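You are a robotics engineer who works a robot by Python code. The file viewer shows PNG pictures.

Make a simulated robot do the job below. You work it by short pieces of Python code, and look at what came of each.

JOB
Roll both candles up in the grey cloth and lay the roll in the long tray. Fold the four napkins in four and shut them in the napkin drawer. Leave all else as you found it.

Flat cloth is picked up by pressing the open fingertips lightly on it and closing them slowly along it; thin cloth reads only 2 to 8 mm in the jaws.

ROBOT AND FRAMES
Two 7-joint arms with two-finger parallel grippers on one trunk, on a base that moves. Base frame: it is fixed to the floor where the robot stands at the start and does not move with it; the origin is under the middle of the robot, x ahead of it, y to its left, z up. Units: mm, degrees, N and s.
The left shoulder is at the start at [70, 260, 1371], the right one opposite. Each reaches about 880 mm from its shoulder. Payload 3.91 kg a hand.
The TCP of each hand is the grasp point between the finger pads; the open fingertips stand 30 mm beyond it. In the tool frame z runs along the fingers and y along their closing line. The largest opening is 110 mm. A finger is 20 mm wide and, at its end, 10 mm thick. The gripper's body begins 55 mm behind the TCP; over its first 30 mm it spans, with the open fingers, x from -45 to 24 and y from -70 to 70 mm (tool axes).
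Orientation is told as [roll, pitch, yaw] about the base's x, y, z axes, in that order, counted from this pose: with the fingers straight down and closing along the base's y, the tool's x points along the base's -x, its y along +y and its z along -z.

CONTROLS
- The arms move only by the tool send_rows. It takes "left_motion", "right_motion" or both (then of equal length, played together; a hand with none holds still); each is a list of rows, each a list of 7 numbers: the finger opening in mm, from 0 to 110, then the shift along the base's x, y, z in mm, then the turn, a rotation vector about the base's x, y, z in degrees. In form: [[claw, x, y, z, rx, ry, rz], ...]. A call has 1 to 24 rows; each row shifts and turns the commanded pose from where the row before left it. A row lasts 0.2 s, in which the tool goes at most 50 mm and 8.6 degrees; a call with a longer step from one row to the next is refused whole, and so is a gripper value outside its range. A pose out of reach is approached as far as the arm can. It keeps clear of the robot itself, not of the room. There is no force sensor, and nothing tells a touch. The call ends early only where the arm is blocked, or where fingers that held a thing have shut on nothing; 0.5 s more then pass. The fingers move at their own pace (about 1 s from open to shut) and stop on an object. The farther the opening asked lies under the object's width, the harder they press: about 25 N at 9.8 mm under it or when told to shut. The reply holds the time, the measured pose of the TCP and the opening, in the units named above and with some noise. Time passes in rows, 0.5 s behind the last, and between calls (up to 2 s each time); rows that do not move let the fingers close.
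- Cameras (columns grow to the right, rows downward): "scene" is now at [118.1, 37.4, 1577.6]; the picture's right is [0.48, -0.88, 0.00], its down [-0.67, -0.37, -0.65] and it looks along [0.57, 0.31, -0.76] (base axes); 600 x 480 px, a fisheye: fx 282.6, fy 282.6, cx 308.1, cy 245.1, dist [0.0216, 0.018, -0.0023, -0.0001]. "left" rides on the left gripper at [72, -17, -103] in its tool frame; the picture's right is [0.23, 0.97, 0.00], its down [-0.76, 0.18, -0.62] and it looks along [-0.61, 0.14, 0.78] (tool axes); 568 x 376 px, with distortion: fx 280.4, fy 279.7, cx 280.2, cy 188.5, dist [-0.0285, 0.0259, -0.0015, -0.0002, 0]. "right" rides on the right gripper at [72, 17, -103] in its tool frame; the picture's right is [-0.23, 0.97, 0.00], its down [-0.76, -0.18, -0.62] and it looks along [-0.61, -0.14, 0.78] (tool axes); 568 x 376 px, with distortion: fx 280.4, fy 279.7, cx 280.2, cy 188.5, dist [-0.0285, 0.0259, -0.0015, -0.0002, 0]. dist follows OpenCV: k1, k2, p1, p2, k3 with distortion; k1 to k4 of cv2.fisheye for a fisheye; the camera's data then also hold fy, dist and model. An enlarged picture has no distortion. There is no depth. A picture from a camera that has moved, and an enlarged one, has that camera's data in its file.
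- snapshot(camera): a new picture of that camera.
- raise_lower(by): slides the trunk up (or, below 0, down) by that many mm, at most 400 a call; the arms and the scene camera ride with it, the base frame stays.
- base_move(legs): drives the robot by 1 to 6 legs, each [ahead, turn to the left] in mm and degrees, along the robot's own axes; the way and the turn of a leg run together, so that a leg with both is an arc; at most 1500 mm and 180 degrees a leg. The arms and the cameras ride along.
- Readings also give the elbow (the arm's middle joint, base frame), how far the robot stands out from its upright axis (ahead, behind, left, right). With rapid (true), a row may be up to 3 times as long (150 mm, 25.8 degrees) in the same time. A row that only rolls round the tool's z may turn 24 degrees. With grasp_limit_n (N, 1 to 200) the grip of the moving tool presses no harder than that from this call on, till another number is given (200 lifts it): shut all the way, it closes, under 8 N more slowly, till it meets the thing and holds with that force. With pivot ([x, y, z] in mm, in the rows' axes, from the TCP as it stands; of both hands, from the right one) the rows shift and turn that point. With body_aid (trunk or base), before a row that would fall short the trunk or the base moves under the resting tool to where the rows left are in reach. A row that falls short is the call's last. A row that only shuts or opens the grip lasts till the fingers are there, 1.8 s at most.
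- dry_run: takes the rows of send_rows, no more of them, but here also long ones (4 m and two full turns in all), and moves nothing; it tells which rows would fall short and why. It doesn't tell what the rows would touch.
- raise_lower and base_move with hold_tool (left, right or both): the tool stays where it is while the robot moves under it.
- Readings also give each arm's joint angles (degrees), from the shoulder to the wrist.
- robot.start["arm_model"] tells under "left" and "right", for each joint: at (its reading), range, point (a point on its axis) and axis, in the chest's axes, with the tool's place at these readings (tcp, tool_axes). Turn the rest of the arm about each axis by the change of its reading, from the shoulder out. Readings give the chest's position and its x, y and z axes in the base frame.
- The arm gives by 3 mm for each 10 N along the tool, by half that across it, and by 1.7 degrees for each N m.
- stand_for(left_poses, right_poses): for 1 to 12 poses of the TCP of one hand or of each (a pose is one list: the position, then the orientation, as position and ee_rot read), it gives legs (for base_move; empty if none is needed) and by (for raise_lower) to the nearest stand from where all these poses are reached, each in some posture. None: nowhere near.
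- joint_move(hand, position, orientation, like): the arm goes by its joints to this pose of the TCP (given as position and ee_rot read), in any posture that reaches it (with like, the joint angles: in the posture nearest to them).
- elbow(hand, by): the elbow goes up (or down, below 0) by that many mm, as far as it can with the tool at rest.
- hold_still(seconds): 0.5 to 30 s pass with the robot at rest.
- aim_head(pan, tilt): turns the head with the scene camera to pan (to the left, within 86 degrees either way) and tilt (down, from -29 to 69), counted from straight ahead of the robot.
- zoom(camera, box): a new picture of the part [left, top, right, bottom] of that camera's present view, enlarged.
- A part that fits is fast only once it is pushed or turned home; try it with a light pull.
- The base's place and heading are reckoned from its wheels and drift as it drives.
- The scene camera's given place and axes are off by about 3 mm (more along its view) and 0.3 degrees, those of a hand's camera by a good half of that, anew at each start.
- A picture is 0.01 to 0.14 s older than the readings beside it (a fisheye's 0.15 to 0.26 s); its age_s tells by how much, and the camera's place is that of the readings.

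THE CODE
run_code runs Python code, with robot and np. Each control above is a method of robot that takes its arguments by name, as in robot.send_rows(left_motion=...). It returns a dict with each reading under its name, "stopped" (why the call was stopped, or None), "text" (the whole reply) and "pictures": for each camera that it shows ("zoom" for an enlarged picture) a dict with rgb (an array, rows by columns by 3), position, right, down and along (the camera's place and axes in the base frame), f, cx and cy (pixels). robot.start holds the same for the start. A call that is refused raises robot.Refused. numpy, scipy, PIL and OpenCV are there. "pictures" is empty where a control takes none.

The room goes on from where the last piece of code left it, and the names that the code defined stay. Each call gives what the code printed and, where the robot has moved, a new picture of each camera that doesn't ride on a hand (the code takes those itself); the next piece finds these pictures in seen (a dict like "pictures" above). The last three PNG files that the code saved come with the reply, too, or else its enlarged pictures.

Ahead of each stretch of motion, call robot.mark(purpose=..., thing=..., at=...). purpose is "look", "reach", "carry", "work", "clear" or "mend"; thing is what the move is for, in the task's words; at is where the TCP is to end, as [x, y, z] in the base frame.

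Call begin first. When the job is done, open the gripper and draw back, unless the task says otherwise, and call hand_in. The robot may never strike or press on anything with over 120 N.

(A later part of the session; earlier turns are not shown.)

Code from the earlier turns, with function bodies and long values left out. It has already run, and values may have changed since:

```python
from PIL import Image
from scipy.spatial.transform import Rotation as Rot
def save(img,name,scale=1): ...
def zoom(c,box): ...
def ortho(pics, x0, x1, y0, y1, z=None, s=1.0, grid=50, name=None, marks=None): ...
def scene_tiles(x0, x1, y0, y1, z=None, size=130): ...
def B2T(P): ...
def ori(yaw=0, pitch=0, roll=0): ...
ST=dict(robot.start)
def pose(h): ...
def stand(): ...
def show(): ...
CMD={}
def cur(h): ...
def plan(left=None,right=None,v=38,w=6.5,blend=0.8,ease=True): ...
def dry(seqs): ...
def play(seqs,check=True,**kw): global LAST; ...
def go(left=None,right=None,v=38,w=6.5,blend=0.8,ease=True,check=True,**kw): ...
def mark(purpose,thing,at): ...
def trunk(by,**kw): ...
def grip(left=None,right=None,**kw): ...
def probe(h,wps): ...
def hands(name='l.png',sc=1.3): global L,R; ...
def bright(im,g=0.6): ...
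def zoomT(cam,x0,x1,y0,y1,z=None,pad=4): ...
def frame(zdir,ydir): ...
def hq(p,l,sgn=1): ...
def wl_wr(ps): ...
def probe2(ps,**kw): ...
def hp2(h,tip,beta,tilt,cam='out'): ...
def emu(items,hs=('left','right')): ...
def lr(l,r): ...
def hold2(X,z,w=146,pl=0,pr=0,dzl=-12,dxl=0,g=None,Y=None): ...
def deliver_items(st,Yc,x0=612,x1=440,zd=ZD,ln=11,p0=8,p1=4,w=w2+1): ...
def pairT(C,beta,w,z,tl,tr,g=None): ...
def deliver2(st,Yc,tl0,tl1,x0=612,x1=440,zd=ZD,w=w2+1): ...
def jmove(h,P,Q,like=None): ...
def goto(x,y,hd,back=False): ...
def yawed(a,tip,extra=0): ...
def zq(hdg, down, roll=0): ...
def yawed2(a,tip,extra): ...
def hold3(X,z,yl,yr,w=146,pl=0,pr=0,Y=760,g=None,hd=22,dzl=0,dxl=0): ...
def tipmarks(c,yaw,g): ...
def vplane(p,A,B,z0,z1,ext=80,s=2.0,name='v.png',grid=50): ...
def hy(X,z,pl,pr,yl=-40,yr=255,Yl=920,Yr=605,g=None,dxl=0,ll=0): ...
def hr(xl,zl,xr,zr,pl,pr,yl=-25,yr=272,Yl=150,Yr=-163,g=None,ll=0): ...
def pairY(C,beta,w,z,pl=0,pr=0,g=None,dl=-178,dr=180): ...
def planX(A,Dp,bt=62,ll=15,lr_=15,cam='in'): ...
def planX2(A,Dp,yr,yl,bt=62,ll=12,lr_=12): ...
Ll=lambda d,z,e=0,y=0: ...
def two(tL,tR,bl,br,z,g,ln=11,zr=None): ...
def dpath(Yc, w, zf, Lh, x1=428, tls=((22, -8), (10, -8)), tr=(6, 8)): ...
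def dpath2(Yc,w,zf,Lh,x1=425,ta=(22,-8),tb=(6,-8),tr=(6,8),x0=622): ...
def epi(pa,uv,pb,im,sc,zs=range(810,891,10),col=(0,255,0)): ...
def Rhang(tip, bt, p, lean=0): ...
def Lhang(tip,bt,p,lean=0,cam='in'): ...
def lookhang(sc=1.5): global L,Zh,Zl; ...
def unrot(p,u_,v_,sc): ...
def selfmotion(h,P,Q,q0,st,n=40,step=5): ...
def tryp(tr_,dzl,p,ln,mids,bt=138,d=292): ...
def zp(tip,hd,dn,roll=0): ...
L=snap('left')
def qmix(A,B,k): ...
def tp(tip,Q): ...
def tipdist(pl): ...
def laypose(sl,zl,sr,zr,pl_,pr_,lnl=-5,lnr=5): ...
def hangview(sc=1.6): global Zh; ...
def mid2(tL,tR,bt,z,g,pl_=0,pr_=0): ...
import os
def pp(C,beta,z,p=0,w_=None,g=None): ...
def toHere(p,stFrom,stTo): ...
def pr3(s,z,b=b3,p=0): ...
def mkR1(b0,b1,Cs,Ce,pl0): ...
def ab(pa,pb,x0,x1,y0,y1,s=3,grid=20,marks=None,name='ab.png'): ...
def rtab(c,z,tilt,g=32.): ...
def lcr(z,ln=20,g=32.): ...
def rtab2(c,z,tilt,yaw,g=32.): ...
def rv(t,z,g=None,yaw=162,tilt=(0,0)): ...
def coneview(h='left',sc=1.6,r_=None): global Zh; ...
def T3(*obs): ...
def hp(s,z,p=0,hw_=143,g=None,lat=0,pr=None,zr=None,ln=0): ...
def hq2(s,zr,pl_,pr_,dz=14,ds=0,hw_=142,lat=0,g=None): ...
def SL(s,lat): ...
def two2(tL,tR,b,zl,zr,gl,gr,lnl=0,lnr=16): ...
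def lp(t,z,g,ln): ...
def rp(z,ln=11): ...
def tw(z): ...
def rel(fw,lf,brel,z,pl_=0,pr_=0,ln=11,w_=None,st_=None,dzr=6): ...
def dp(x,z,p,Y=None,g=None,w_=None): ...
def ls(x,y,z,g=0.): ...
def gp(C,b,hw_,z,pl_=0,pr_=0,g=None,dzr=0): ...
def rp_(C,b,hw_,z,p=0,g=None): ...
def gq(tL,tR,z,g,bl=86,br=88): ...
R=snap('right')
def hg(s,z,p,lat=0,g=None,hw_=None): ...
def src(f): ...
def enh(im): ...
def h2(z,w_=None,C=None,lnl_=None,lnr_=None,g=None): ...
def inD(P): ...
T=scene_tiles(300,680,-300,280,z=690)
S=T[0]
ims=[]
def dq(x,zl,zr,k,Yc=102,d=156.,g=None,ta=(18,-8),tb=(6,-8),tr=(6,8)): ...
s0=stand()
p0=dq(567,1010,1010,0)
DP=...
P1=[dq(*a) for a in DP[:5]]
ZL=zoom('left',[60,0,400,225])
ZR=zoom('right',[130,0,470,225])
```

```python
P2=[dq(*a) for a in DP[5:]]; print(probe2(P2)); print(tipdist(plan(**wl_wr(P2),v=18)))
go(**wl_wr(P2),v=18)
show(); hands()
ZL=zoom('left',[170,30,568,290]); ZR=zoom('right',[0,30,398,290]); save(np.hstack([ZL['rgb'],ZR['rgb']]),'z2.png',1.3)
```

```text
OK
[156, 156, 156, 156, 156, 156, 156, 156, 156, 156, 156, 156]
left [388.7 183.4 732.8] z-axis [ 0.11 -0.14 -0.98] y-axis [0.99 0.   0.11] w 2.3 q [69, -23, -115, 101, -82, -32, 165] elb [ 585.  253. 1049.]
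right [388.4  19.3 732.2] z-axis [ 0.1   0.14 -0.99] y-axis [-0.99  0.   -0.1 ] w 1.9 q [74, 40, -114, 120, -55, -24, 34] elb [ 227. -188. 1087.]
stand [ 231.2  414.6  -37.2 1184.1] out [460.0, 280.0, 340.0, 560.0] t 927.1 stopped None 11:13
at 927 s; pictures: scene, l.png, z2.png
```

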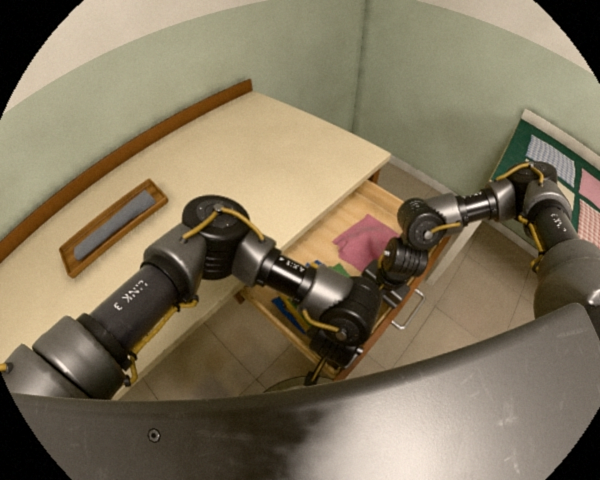

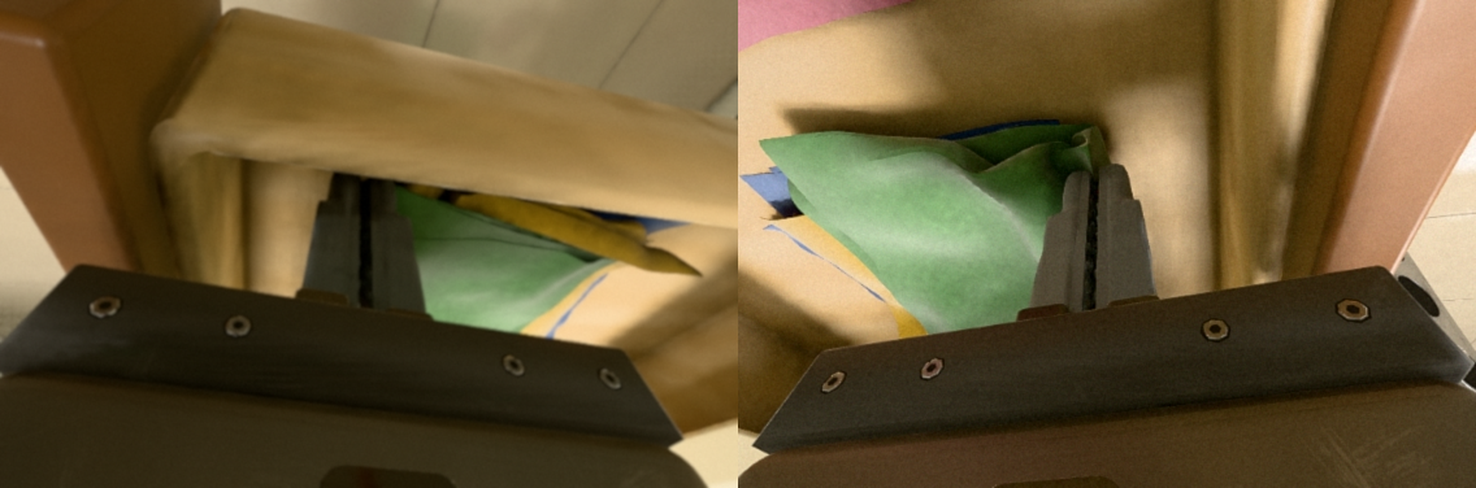

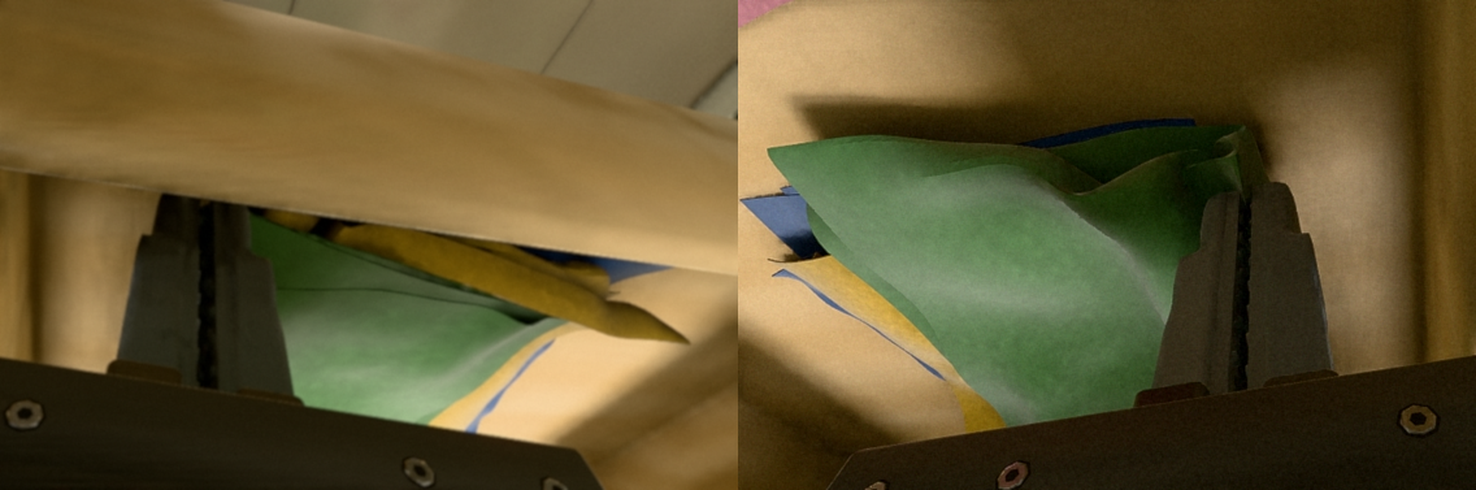

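```python
mark('clear','green napkin',cur('left')[0]+[0,0,150])
grip(18,18)
trunk(150)
show(); hands()
T=scene_tiles(330,640,-60,240,z=700)
ortho(T,330,640,-60,240,z=700,s=2.6,name='o.png',grid=20)
```

```text
left [388.8 183.3 881.8] z-axis [ 0.11 -0.14 -0.98] y-axis [0.99 0.   0.11] w 18.3 q [69, -23, -115, 101, -82, -32, 165] elb [ 585.  253. 1199.]
right [388.2  19.3 881.3] z-axis [ 0.1   0.14 -0.99] y-axis [-0.99  0.   -0.1 ] w 17.9 q [74, 40, -114, 120, -55, -24, 34] elb [ 228. -188. 1238.]
stand [ 231.4  414.2  -37.2 1334.1] out [460.0, 280.0, 330.0, 560.0] t 930.4 stopped None 11:13
at 930 s; pictures: scene, l.png, o.png
```

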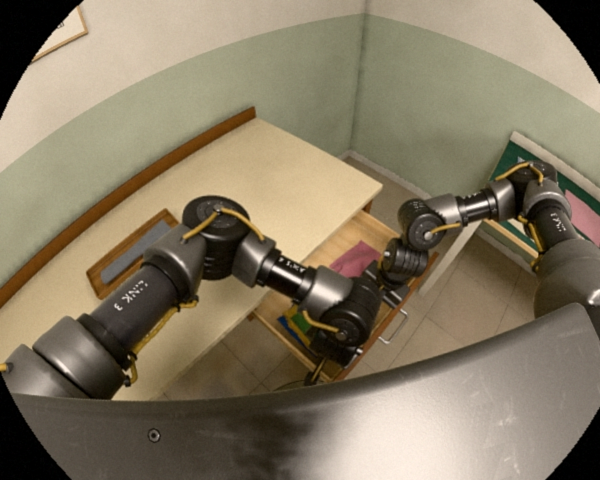

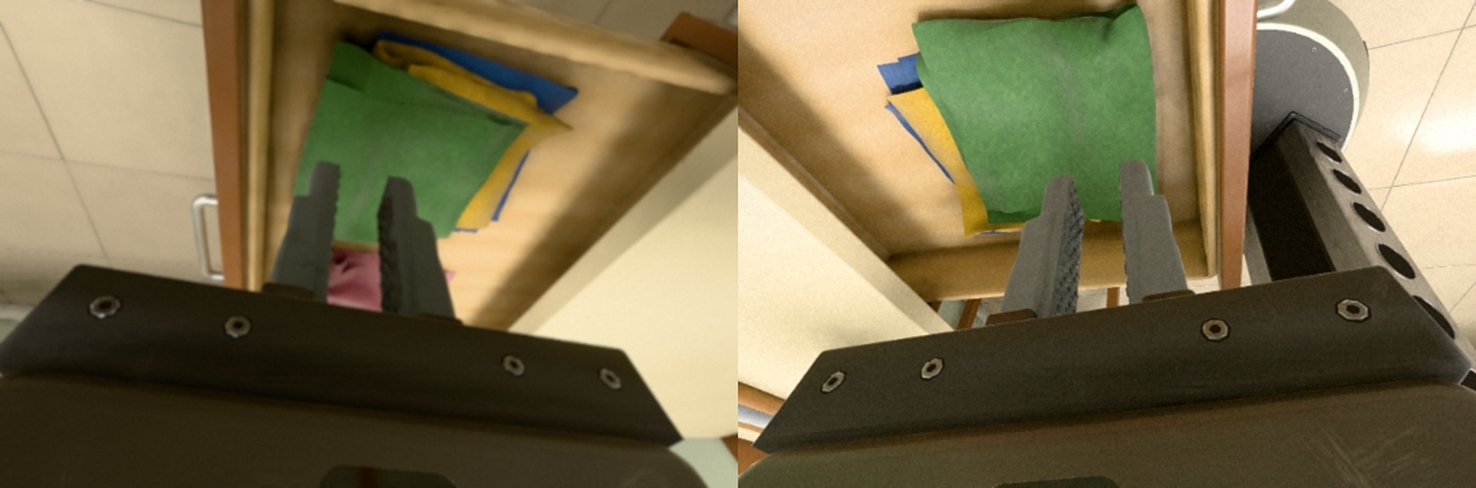

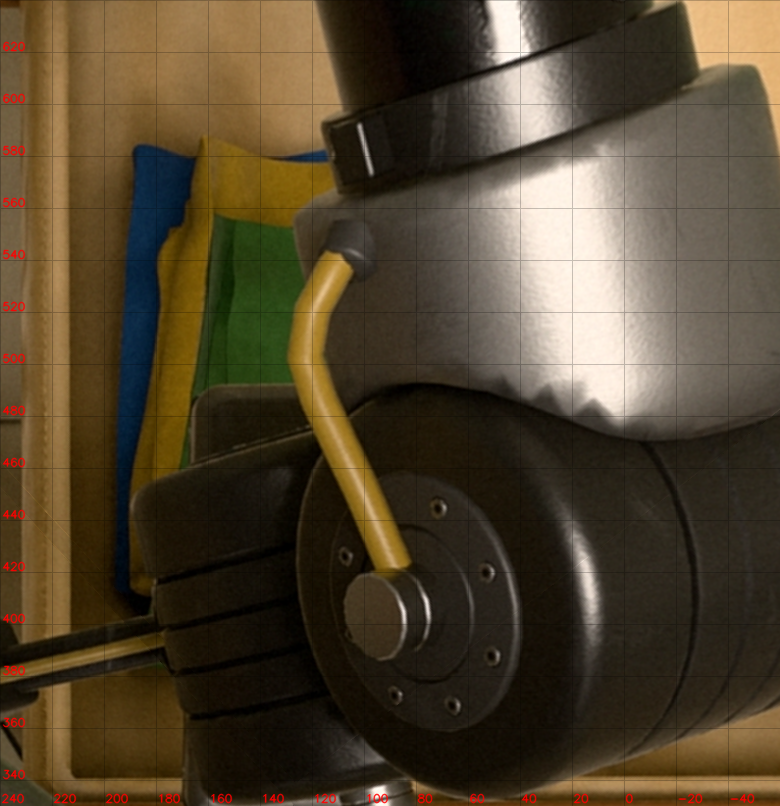

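```python
ims=[]
for p in (L,R):
    ortho(p,350,620,-50,220,z=700,s=2.4,grid=20,name='a.png'); ims.append(np.array(Image.open('a.png')))
os.remove('a.png'); save(bright(np.hstack(ims),.8),'st.png')
Zs=zoomT('scene',240,340,-140,60,z=700)
ims=[]
for p in (Zs,L):
    ortho(p,230,370,-140,60,z=698.5,s=3,grid=20,name='a.png'); ims.append(np.array(Image.open('a.png')))
os.remove('a.png'); save(np.hstack(ims),'hd.png')
print(hq(45,15).round(2)); print(cur('right')[1].round(2))
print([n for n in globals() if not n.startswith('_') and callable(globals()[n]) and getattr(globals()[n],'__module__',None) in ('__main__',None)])
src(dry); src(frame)
print(robot.start['text'][:1500])
```

```text
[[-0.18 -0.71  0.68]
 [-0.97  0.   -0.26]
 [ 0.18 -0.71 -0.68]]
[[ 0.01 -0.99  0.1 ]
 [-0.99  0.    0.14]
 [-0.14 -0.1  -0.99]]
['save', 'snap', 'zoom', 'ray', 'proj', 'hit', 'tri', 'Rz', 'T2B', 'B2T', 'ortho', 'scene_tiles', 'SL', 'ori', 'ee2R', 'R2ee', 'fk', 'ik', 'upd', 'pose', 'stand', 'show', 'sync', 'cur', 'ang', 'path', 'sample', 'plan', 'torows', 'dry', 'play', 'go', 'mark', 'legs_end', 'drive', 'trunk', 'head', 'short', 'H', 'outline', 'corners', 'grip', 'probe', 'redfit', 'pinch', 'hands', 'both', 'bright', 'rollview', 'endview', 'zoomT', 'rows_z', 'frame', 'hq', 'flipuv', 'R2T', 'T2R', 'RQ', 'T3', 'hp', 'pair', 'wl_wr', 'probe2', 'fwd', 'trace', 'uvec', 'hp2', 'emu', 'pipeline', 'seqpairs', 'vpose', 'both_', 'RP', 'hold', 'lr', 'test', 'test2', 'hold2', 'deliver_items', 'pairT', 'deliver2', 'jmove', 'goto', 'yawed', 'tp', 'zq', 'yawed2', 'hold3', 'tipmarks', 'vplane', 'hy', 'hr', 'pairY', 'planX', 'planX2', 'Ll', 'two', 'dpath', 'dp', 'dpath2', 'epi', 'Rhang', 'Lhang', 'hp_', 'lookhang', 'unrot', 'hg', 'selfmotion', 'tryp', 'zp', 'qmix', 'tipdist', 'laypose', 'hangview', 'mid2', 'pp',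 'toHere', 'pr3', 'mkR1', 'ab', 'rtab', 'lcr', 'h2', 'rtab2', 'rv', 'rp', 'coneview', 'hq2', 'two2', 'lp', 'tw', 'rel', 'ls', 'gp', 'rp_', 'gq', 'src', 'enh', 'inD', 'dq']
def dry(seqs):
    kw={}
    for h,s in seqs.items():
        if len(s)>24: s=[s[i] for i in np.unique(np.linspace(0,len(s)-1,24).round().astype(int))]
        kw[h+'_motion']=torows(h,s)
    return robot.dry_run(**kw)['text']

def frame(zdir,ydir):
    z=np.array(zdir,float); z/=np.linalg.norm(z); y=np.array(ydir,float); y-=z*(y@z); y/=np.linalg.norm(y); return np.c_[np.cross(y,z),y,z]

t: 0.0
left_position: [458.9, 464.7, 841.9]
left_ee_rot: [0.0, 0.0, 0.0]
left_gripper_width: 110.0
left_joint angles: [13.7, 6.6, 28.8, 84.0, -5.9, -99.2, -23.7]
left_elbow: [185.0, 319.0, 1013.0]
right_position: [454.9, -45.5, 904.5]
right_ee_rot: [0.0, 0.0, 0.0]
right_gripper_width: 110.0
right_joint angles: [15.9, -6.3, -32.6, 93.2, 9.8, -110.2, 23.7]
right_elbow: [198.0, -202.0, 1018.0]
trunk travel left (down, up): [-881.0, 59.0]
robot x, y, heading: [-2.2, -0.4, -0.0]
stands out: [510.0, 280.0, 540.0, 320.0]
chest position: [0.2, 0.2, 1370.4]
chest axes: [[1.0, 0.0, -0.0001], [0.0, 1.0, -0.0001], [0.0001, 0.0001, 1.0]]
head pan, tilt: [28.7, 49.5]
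at 930 s; pictures: st.png, hd.png
```

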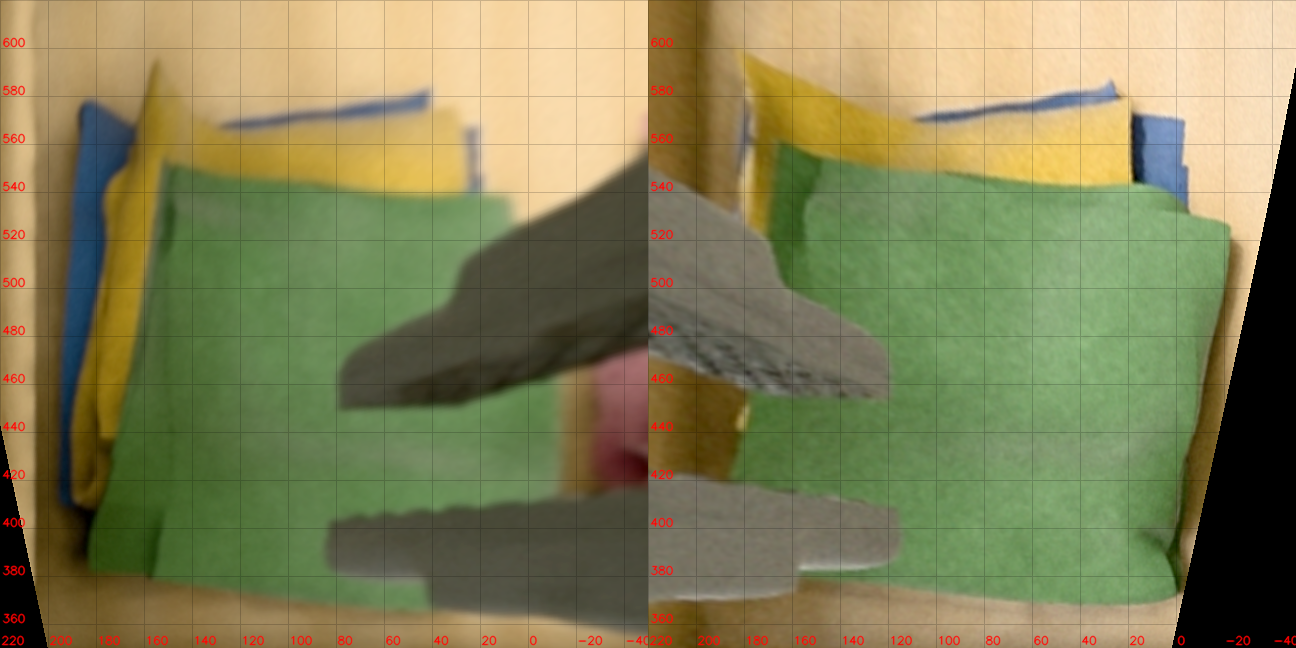

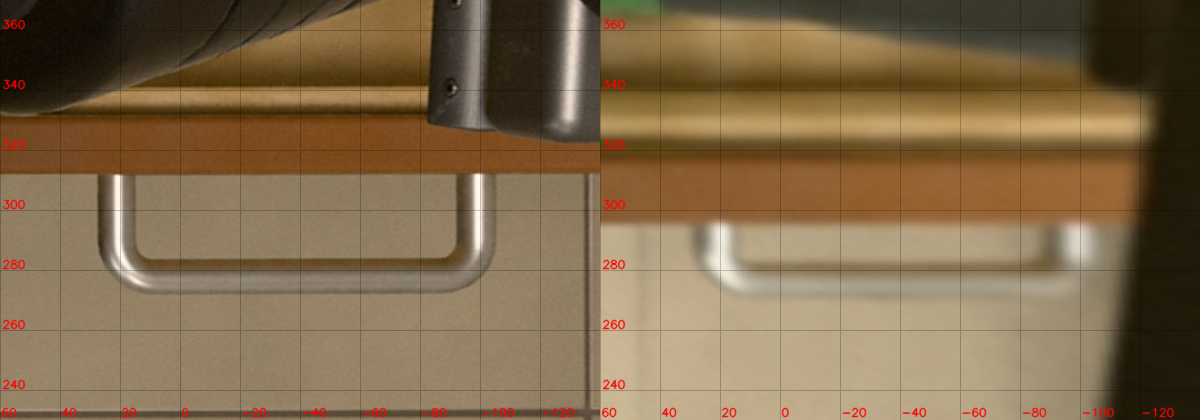

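```python
s0=stand()
def hpath(p,l,hb=np.array([278.,-38,698.5]),travel=322):
    Q=hq(p,l); G_=hb-16*Q[:,2]
    return Q,G_
for p,l in ((45,15),(45,25),(40,30),(30,20),(50,35)):
    Q,G_=hpath(p,l)
    Qm=(Rot.from_matrix(cur('right')[1])*Rot.from_rotvec(0.6*(Rot.from_matrix(cur('right')[1]).inv()*Rot.from_matrix(Q)).as_rotvec())).as_matrix()
    wp=[(np.array([285,-15,850.]),Qm,30.),(G_-75*Q[:,2]+[0,0,10],Q,30.),(G_,Q,30.),(G_+[330,0,0],Q,30.),(G_+[330,0,0]-90*Q[:,2],Q,30.)]
    print(p,l,G_.round(),probe('right',wp))
for P,yaw in (([520,330,930],-20),([540,380,930],-37),([600,400,950],-37),([480,300,900],-45)):
    print(P,yaw,probe('left',[(np.array(P,float),ori(yaw),80.)]))
print(cur('left')[1].round(2)); print(ori(-37).round(2))
```

```text
45 15 [267. -34. 709.] OK
45 25 [268. -31. 709.] OK
40 30 [269. -30. 709.] OK
30 20 [270. -33. 712.] OK
50 35 [268. -29. 707.] [553.  12. 745.] right hand would fall short: row 23 (row 23: the arm would meet the other arm; short by 37.0 mm and 0.0 degrees; the last pose is in reach with the trunk moved by -50.0 mm
[520, 330, 930] -20 [407. 203. 888.] ld fall short: row 2, 3, 4, 5, 6, 7, 8, 9, 10, 11, 12 (row 2: joint 5, 7 at its end (1 is at the shoulder); short by 10.0 mm and 3.0 degrees; another posture of the arm reaches the last pose
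[540, 380, 930] -37 [414. 216. 890.] hand would fall short: row 2, 3, 4, 5, 6, 7, 8, 9, 10 (row 2: joint 5, 7 at its end (1 is at the shoulder); short by 16.0 mm and 3.0 degrees; another posture of the arm reaches the last pose
[600, 400, 950] -37 [424. 219. 893.] hand would fall short: row 2, 3, 4, 5, 6, 7, 8, 9, 10 (row 2: joint 5, 7 at its end (1 is at the shoulder); short by 19.0 mm and 3.0 degrees; another posture of the arm reaches the last pose
[480, 300, 900] -45 [406. 205. 885.] left hand would fall short: row 2, 3, 4, 5, 6, 7, 8, 9 (row 2: joint 5, 7 at its end (1 is at the shoulder); short by 5.0 mm and 2.0 degrees; another posture of the arm reaches the last pose
[[ 0.01  0.99  0.11]
 [ 0.99  0.   -0.14]
 [-0.14  0.11 -0.98]]
[[-0.8  0.6  0. ]
 [ 0.6  0.8  0. ]
 [ 0.   0.  -1. ]]
at 930 s; pictures: scene
```

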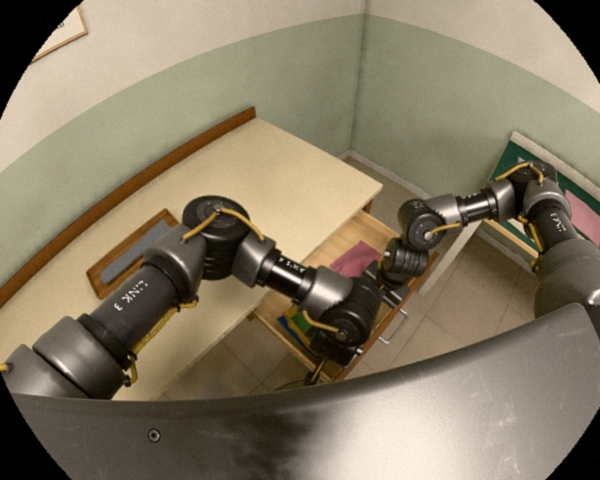

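```python
Q,G_=hpath(45,15)
Qm=(Rot.from_matrix(cur('right')[1])*Rot.from_rotvec(0.6*(Rot.from_matrix(cur('right')[1]).inv()*Rot.from_matrix(Q)).as_rotvec())).as_matrix()
wr=[(np.array([285,-15,850.]),Qm,30.),(G_-70*Q[:,2]+[0,0,4],Q,30.)]
for P,yaw in (([620,400,950],-90),([620,400,950],-110),([660,440,950],-100),([580,380,930],-110)):
    wl=[(np.array(P,float),ori(yaw),80.)]
    print(P,yaw,dry(plan(left=wl,right=wr))[:200])
pl=plan(right=wr+[(G_,Q,30.)])
# clearance of the right hand to the drawer's front panel (X 312..331, top z 764)
for P,Qq,g in pl['right']:
    pts=[P+Qq@np.array([x,y,z]) for x in(-10,10) for y in(-g/2-10,g/2+10) for z in (30,)]+[P+Qq@np.array([x,y,z]) for x in(-10,10) for y in(-g/2-22,g/2+22) for z in (-10,-55)]+[P+Qq@np.array([x,y,z]) for x in(-45,24) for y in(-70,70) for z in(-55,-85)]
    pts=np.array(pts); d=np.hypot(np.maximum(312-pts[:,0],0),np.maximum(pts[:,2]-764,0))
    print(P.round(),d.min().round())
```

```text
[620, 400, 950] -90 every row is in reach
[620, 400, 950] -110 every row is in reach
[660, 440, 950] -100 every row is in reach
[580, 380, 930] -110 every row is in reach
[376.  15. 878.] 80.0
[351.   7. 870.] 71.0
[326.  -1. 863.] 63.0
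[302.  -9. 855.] 56.0
[278. -14. 838.] 52.0
[255. -15. 809.] 40.0
[234. -16. 779.] 40.0
[233. -20. 750.] 39.0
[255. -29. 723.] 17.0
[267. -34. 709.] 5.0
at 930 s; pictures: scene
```

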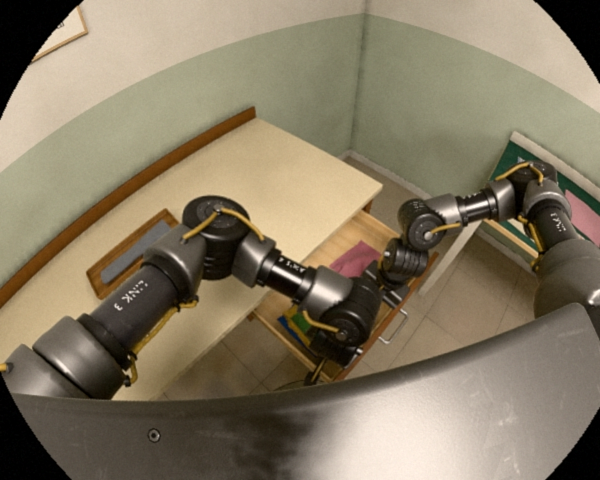

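```python
wr=[(np.array([283,-15,853.]),Qm,27.),(G_-70*Q[:,2]+[0,0,2],Q,27.)]
wl=[(np.array([600,390,945.]),ori(-110),80.)]
mark('reach','napkin drawer handle',G_)
go(left=wl,right=wr)
show(); hands()
T=scene_tiles(250,660,-330,260,z=695)
ortho(T,250,660,-330,260,z=695,s=1.8,name='o.png',grid=20)
ortho(R,230,340,-130,60,z=698.5,s=4,grid=10,name='hd.png',marks=[[278,-38]])
```

```text
left [599.7 390.1 946.1] z-axis [-0. -0. -1.] y-axis [ 0.94 -0.34  0.  ] w 80.4 q [87, 24, -123, 138, -68, -27, 127] elb [ 806.  468. 1296.]
right [219.  -15.8 760. ] z-axis [ 0.68 -0.26 -0.68] y-axis [-0.71  0.   -0.71] w 27.9 q [12, 58, -111, 103, 59, -22, -55] elb [ -26. -100. 1111.]
stand [ 231.2  414.2  -37.2 1333.6] out [500.0, 280.0, 470.0, 640.0] t 932.8 stopped None 11:14
at 933 s; pictures: scene, l.png, o.png, hd.png
```

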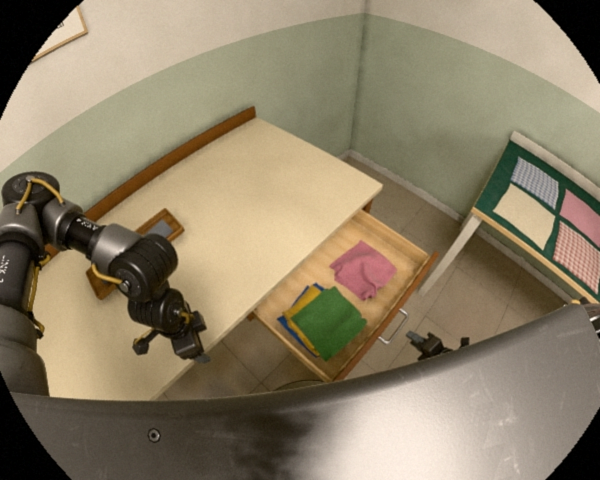

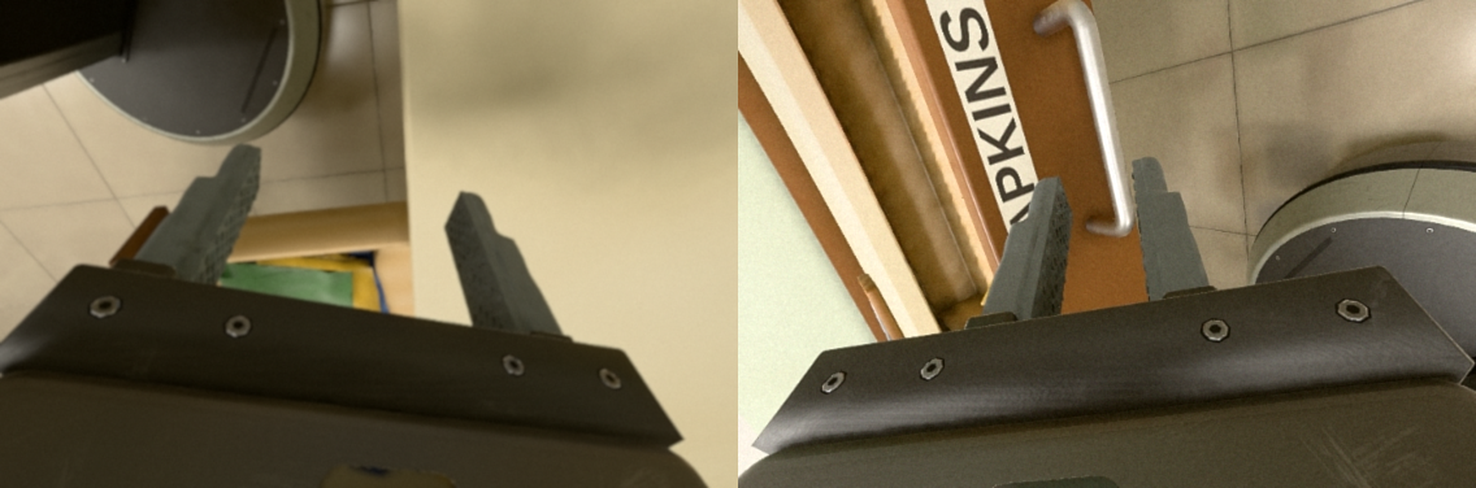

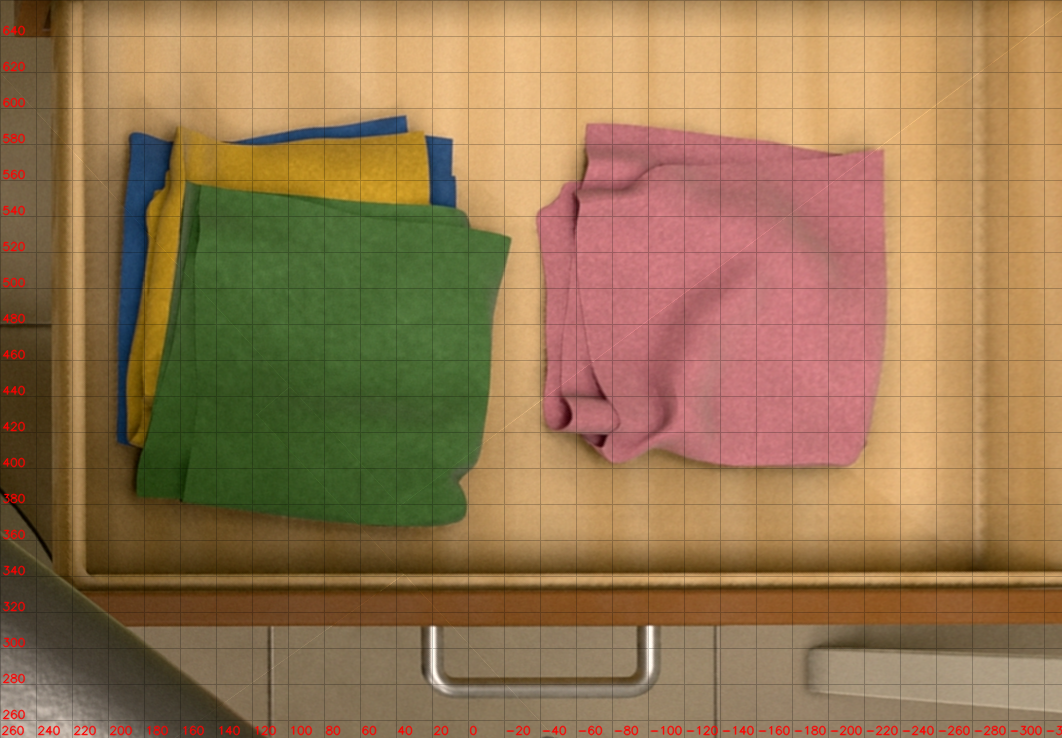

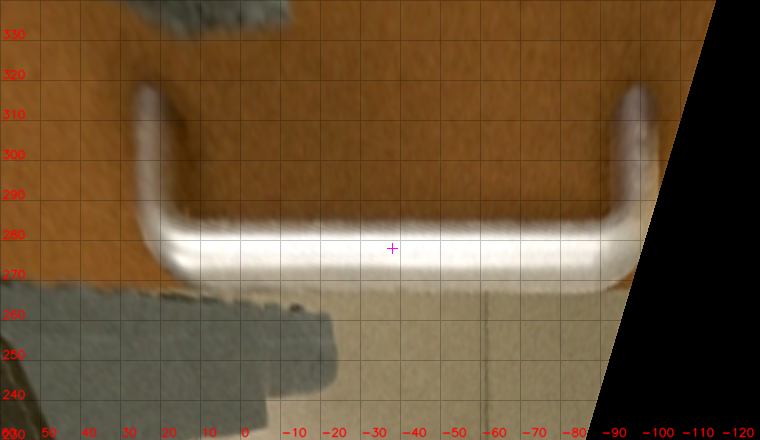

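```python
Zt=zoom('scene',[455,120,600,310]); save(Zt['rgb'],'side.png',1.5)
Zp=zoom('scene',[270,230,410,370]); save(Zp['rgb'],'dr.png',1.6)
save(robot.start['pictures']['scene']['rgb'],'start.png',1.5)
```

```text
at 933 s; pictures: side.png, dr.png, start.png
```

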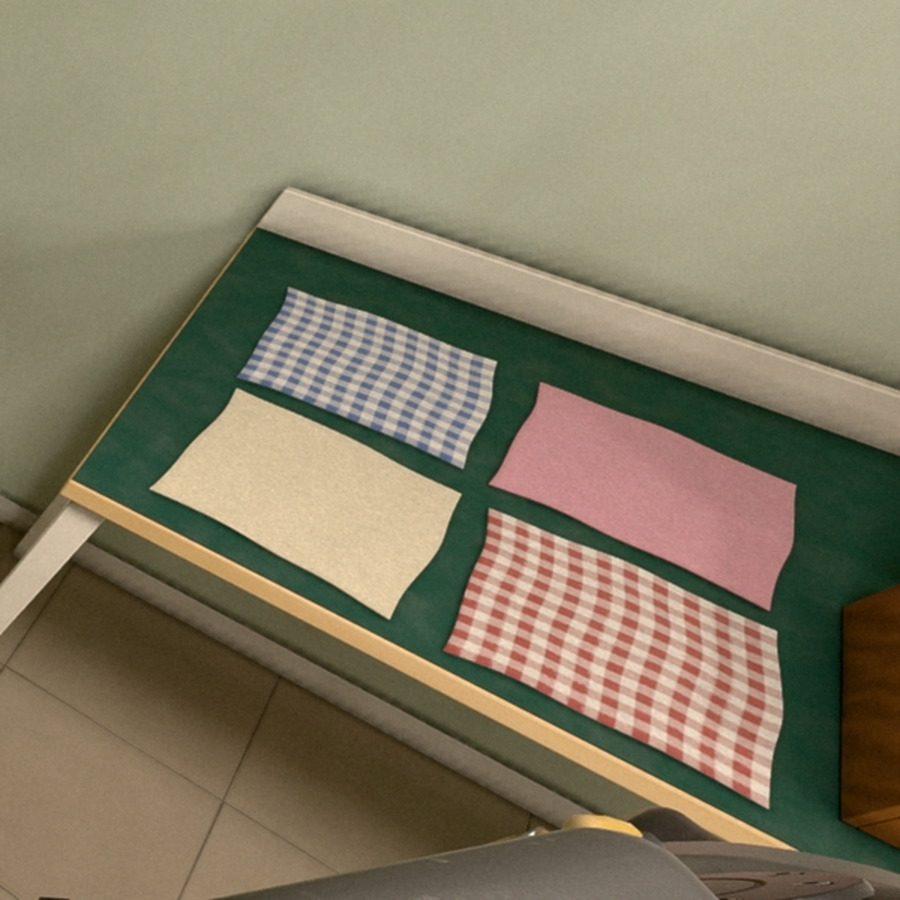

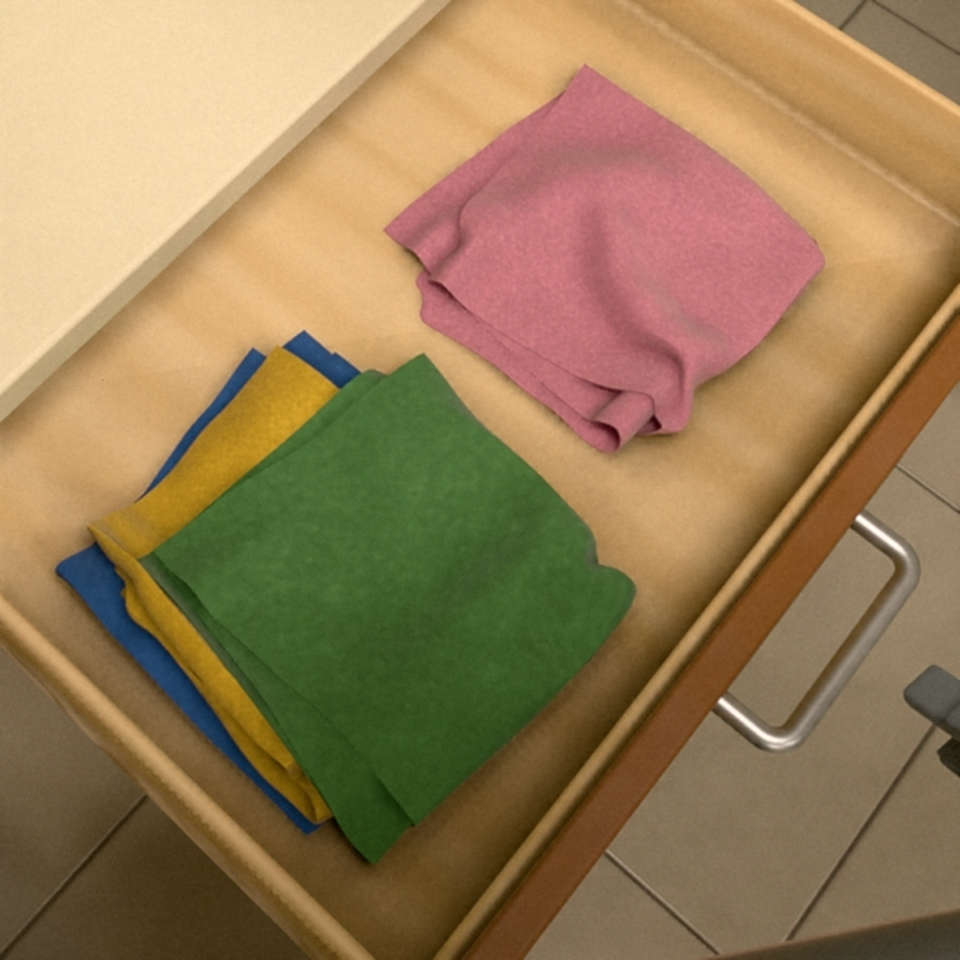

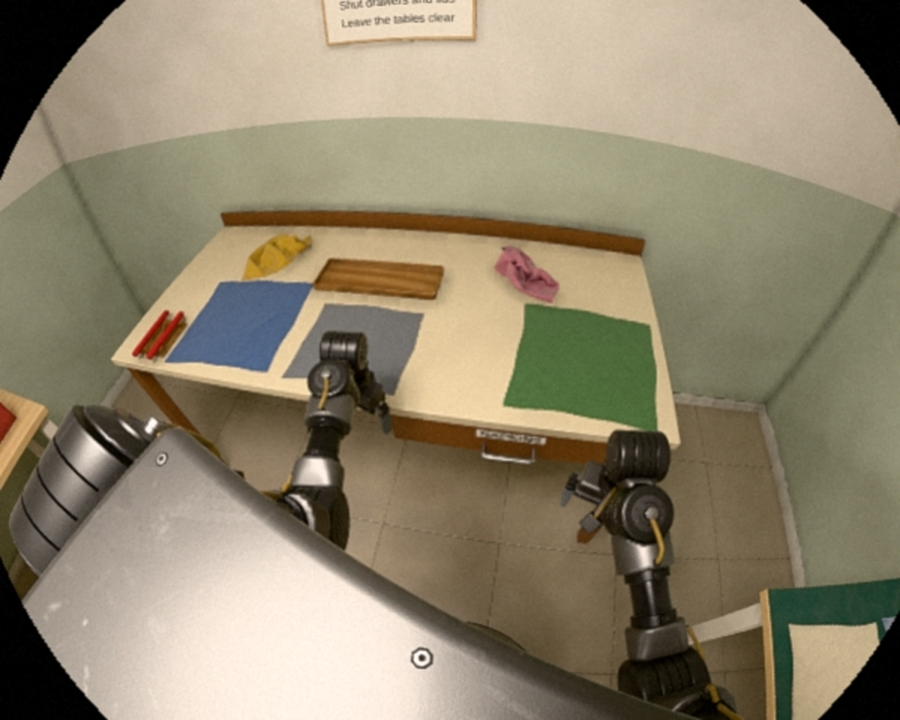

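```python
G_=np.array([266.5,-34,710.])
go(right=[(G_,Q,27.)],v=22)
grip(right=0.)
print('w',ST['right_gripper_width'],(pose('right')[0]-cur('right')[0]).round(1))
assert 7<ST['right_gripper_width']<17
mark('work','shut the napkin drawer',G_+[322,0,0])
go(right=[(G_+[318,0,0],Q,0.)],v=22)
show(); hands()
Zs=zoomT('scene',560,680,-350,280,z=760); save(Zs['rgb'],'zs.png',1.6)
```

```text
w 11.8 [-0.9 -0.5 -0.6]
right off by [-5.5  0.8 -0.4]
left [598.7 390.4 946.5] z-axis [ 0. -0. -1.] y-axis [ 0.94 -0.34  0.  ] w 80.4 q [87, 24, -123, 138, -68, -27, 127] elb [ 806.  468. 1297.]
right [579.  -33.2 709.6] z-axis [ 0.68 -0.26 -0.69] y-axis [-0.71 -0.   -0.7 ] w 11.8 q [37, 23, -97, 67, 14, -32, -30] elb [ 228.  -57. 1042.]
stand [ 230.1  414.7  -37.2 1333.9] out [580.0, 280.0, 470.0, 450.0] t 938.6 stopped None 11:15
at 939 s; pictures: scene, l.png, zs.png
```

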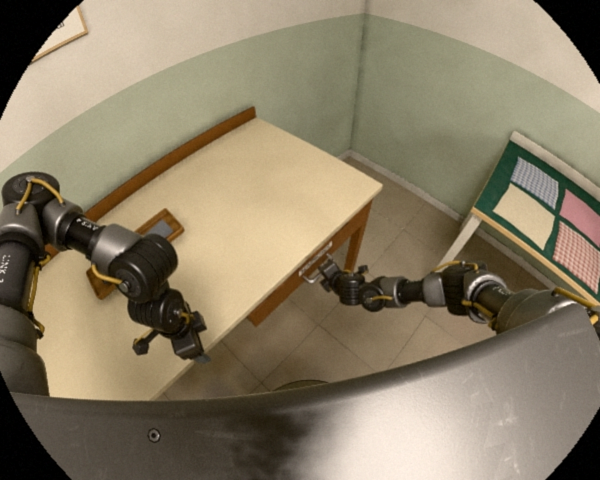

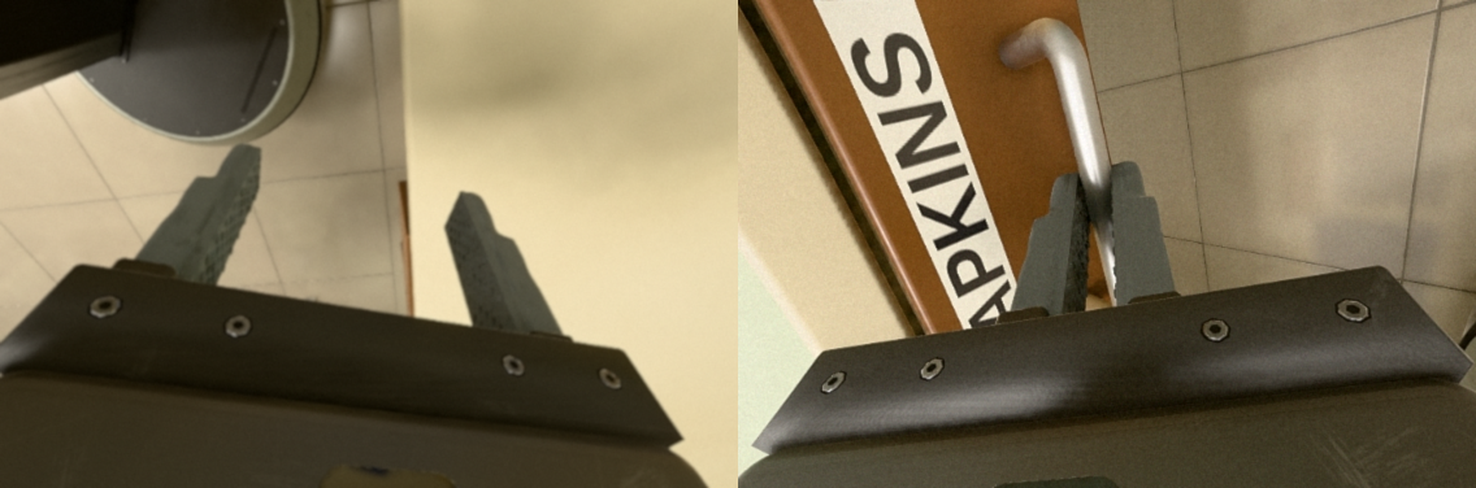

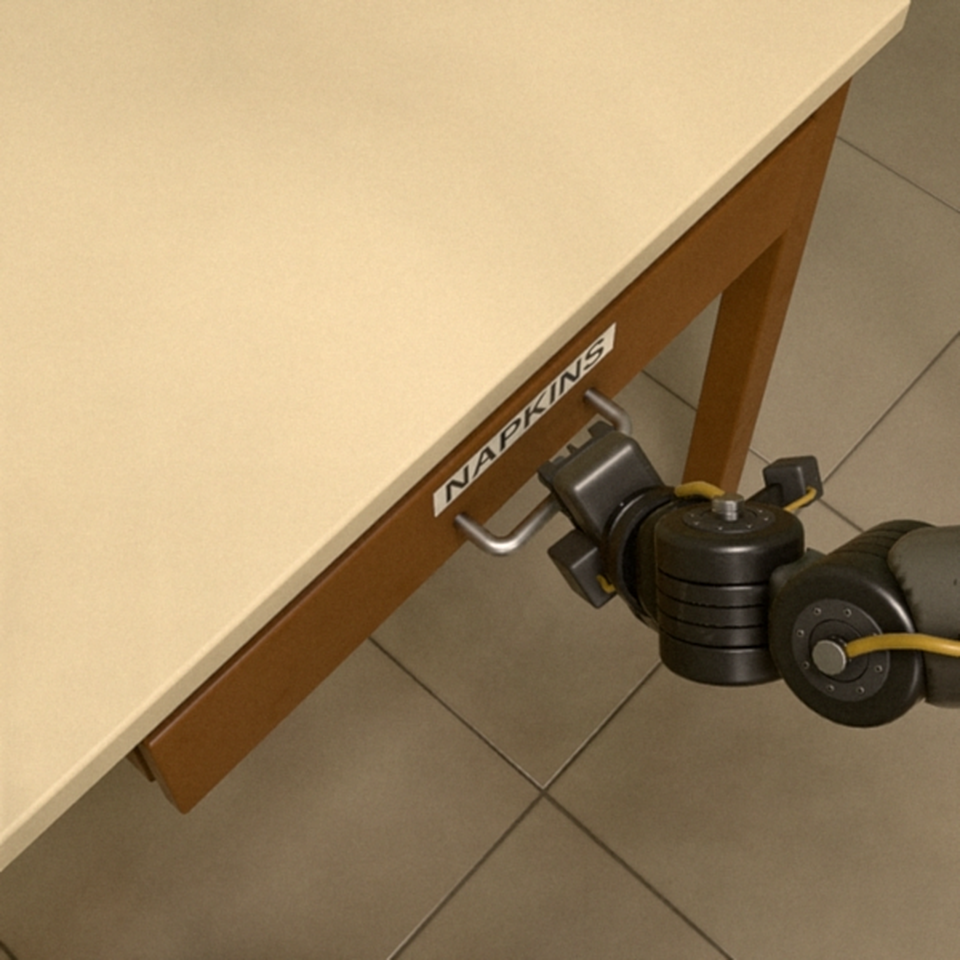

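```python
P0=cur('right')[0].copy()
go(right=[(P0+[13,0,0],Q,0.)],v=6)
lag=(cur('right')[0]-pose('right')[0])[0]; print('cmd',cur('right')[0].round(1),'meas',pose('right')[0].round(1),'lag',round(lag,1))
if lag<7.5:
    go(right=[(P0+[17,0,0],Q,0.)],v=4)
    lag=(cur('right')[0]-pose('right')[0])[0]; print('cmd',cur('right')[0].round(1),'meas',pose('right')[0].round(1),'lag',round(lag,1))
show(); hands()
Zs=zoomT('scene',610,680,200,290,z=740,pad=12); save(bright(Zs['rgb'],.75),'zs.png',1.3)
```

```text
right off by [-9.8  0.9 -0.5]
cmd [597.5 -34.  710. ] meas [587.7 -33.1 709.5] lag 9.8
left [597.5 390.6 946.8] z-axis [ 0. -0. -1.] y-axis [ 0.94 -0.34  0.  ] w 80.4 q [87, 24, -123, 138, -68, -27, 127] elb [ 806.  468. 1296.]
right [587.7 -33.1 709.5] z-axis [ 0.68 -0.26 -0.69] y-axis [-0.72 -0.01 -0.7 ] w 11.8 q [37, 21, -96, 65, 13, -32, -30] elb [ 236.  -53. 1042.]
stand [ 228.4  415.1  -37.2 1333.9] out [590.0, 280.0, 470.0, 440.0] t 939.8 stopped None 11:16
at 940 s; pictures: scene, l.png, zs.png
```

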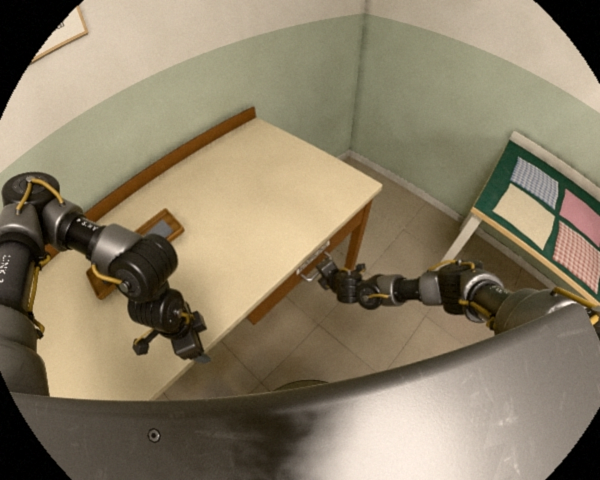

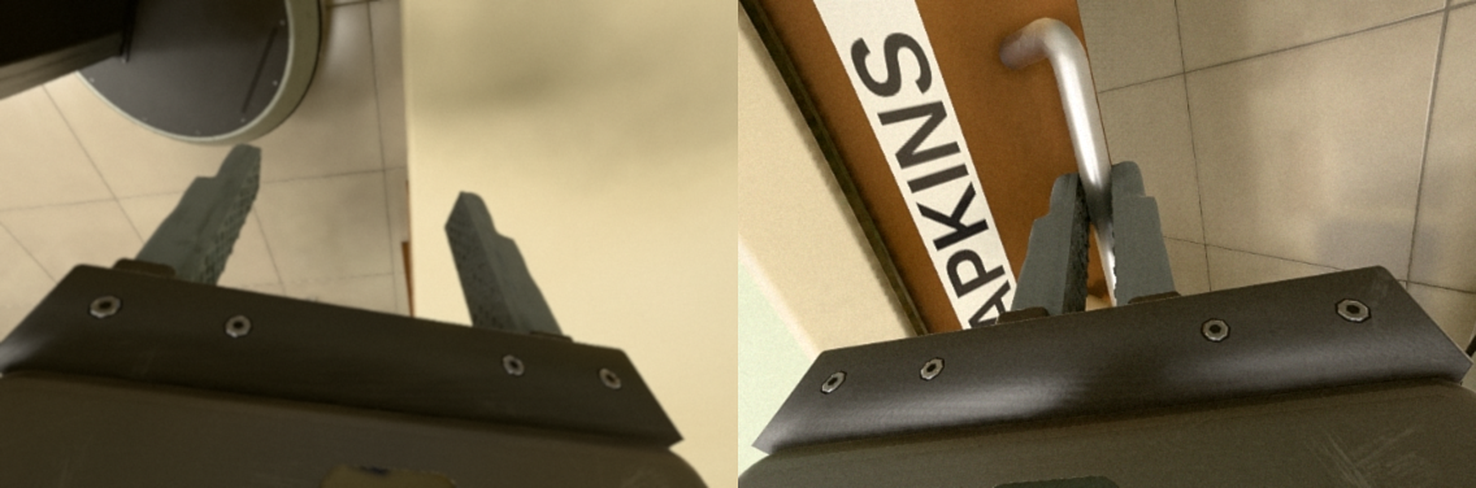

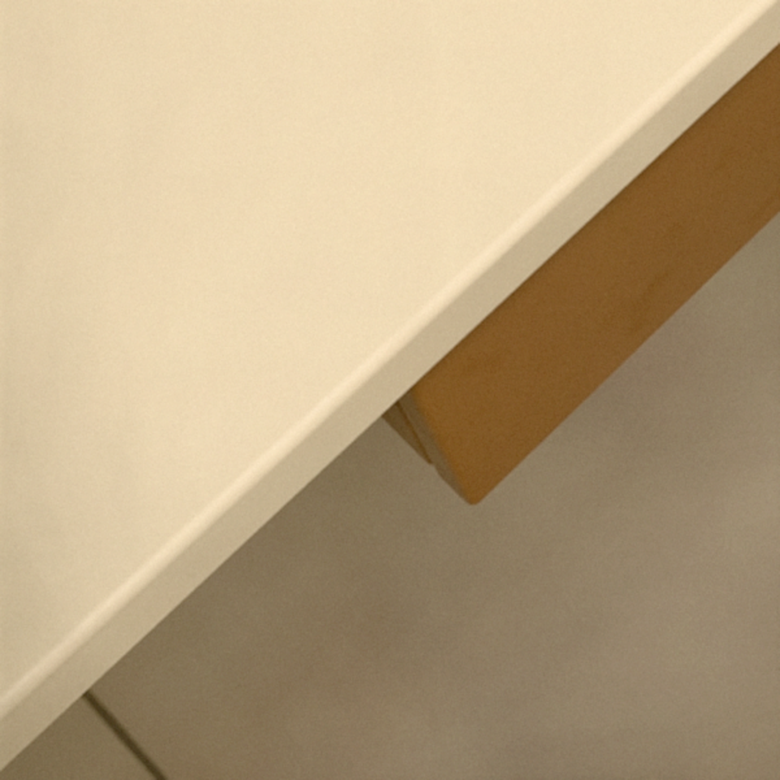

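```python
Pg=cur('right')[0]-[8.5,0,0]
Pe=Pg-150*Q[:,2]+[-20,0,0]
mark('clear','napkin drawer handle',Pe)
play({'right':[(Pg+[4,0,0],Q,0.),(Pg,Q,0.),(Pg,Q,25.)]},check=False)
print(ST['right_gripper_width'])
go(right=[(Pg-45*Q[:,2],Q,25.),(Pe,Q,80.)],v=30)
show(); hands()
Zs=zoomT('scene',560,680,-350,280,z=740); save(Zs['rgb'],'zs.png',1.6)
Zh_=zoomT('scene',560,650,-120,40,z=700)
ims=[]
for p in (Zh_,R):
    ortho(p,560,660,-130,60,z=699.5,s=3.5,grid=10,name='a.png'); ims.append(np.array(Image.open('a.png')))
os.remove('a.png'); save(np.hstack(ims),'hd.png')
```

```text
24.8
left [599.9 390.  945.8] z-axis [-0. -0. -1.] y-axis [ 0.94 -0.34  0.  ] w 80.4 q [87, 24, -123, 138, -68, -27, 127] elb [ 805.  469. 1296.]
right [466.2   5.3 813.2] z-axis [ 0.68 -0.26 -0.68] y-axis [-0.71 -0.   -0.71] w 79.6 q [35, 41, -104, 107, 36, -51, -49] elb [ 129. -115. 1078.]
stand [ 231.5  414.6  -37.2 1334.3] out [500.0, 280.0, 470.0, 560.0] t 942.8 stopped None 11:16
at 943 s; pictures: scene, l.png, zs.png, hd.png
```

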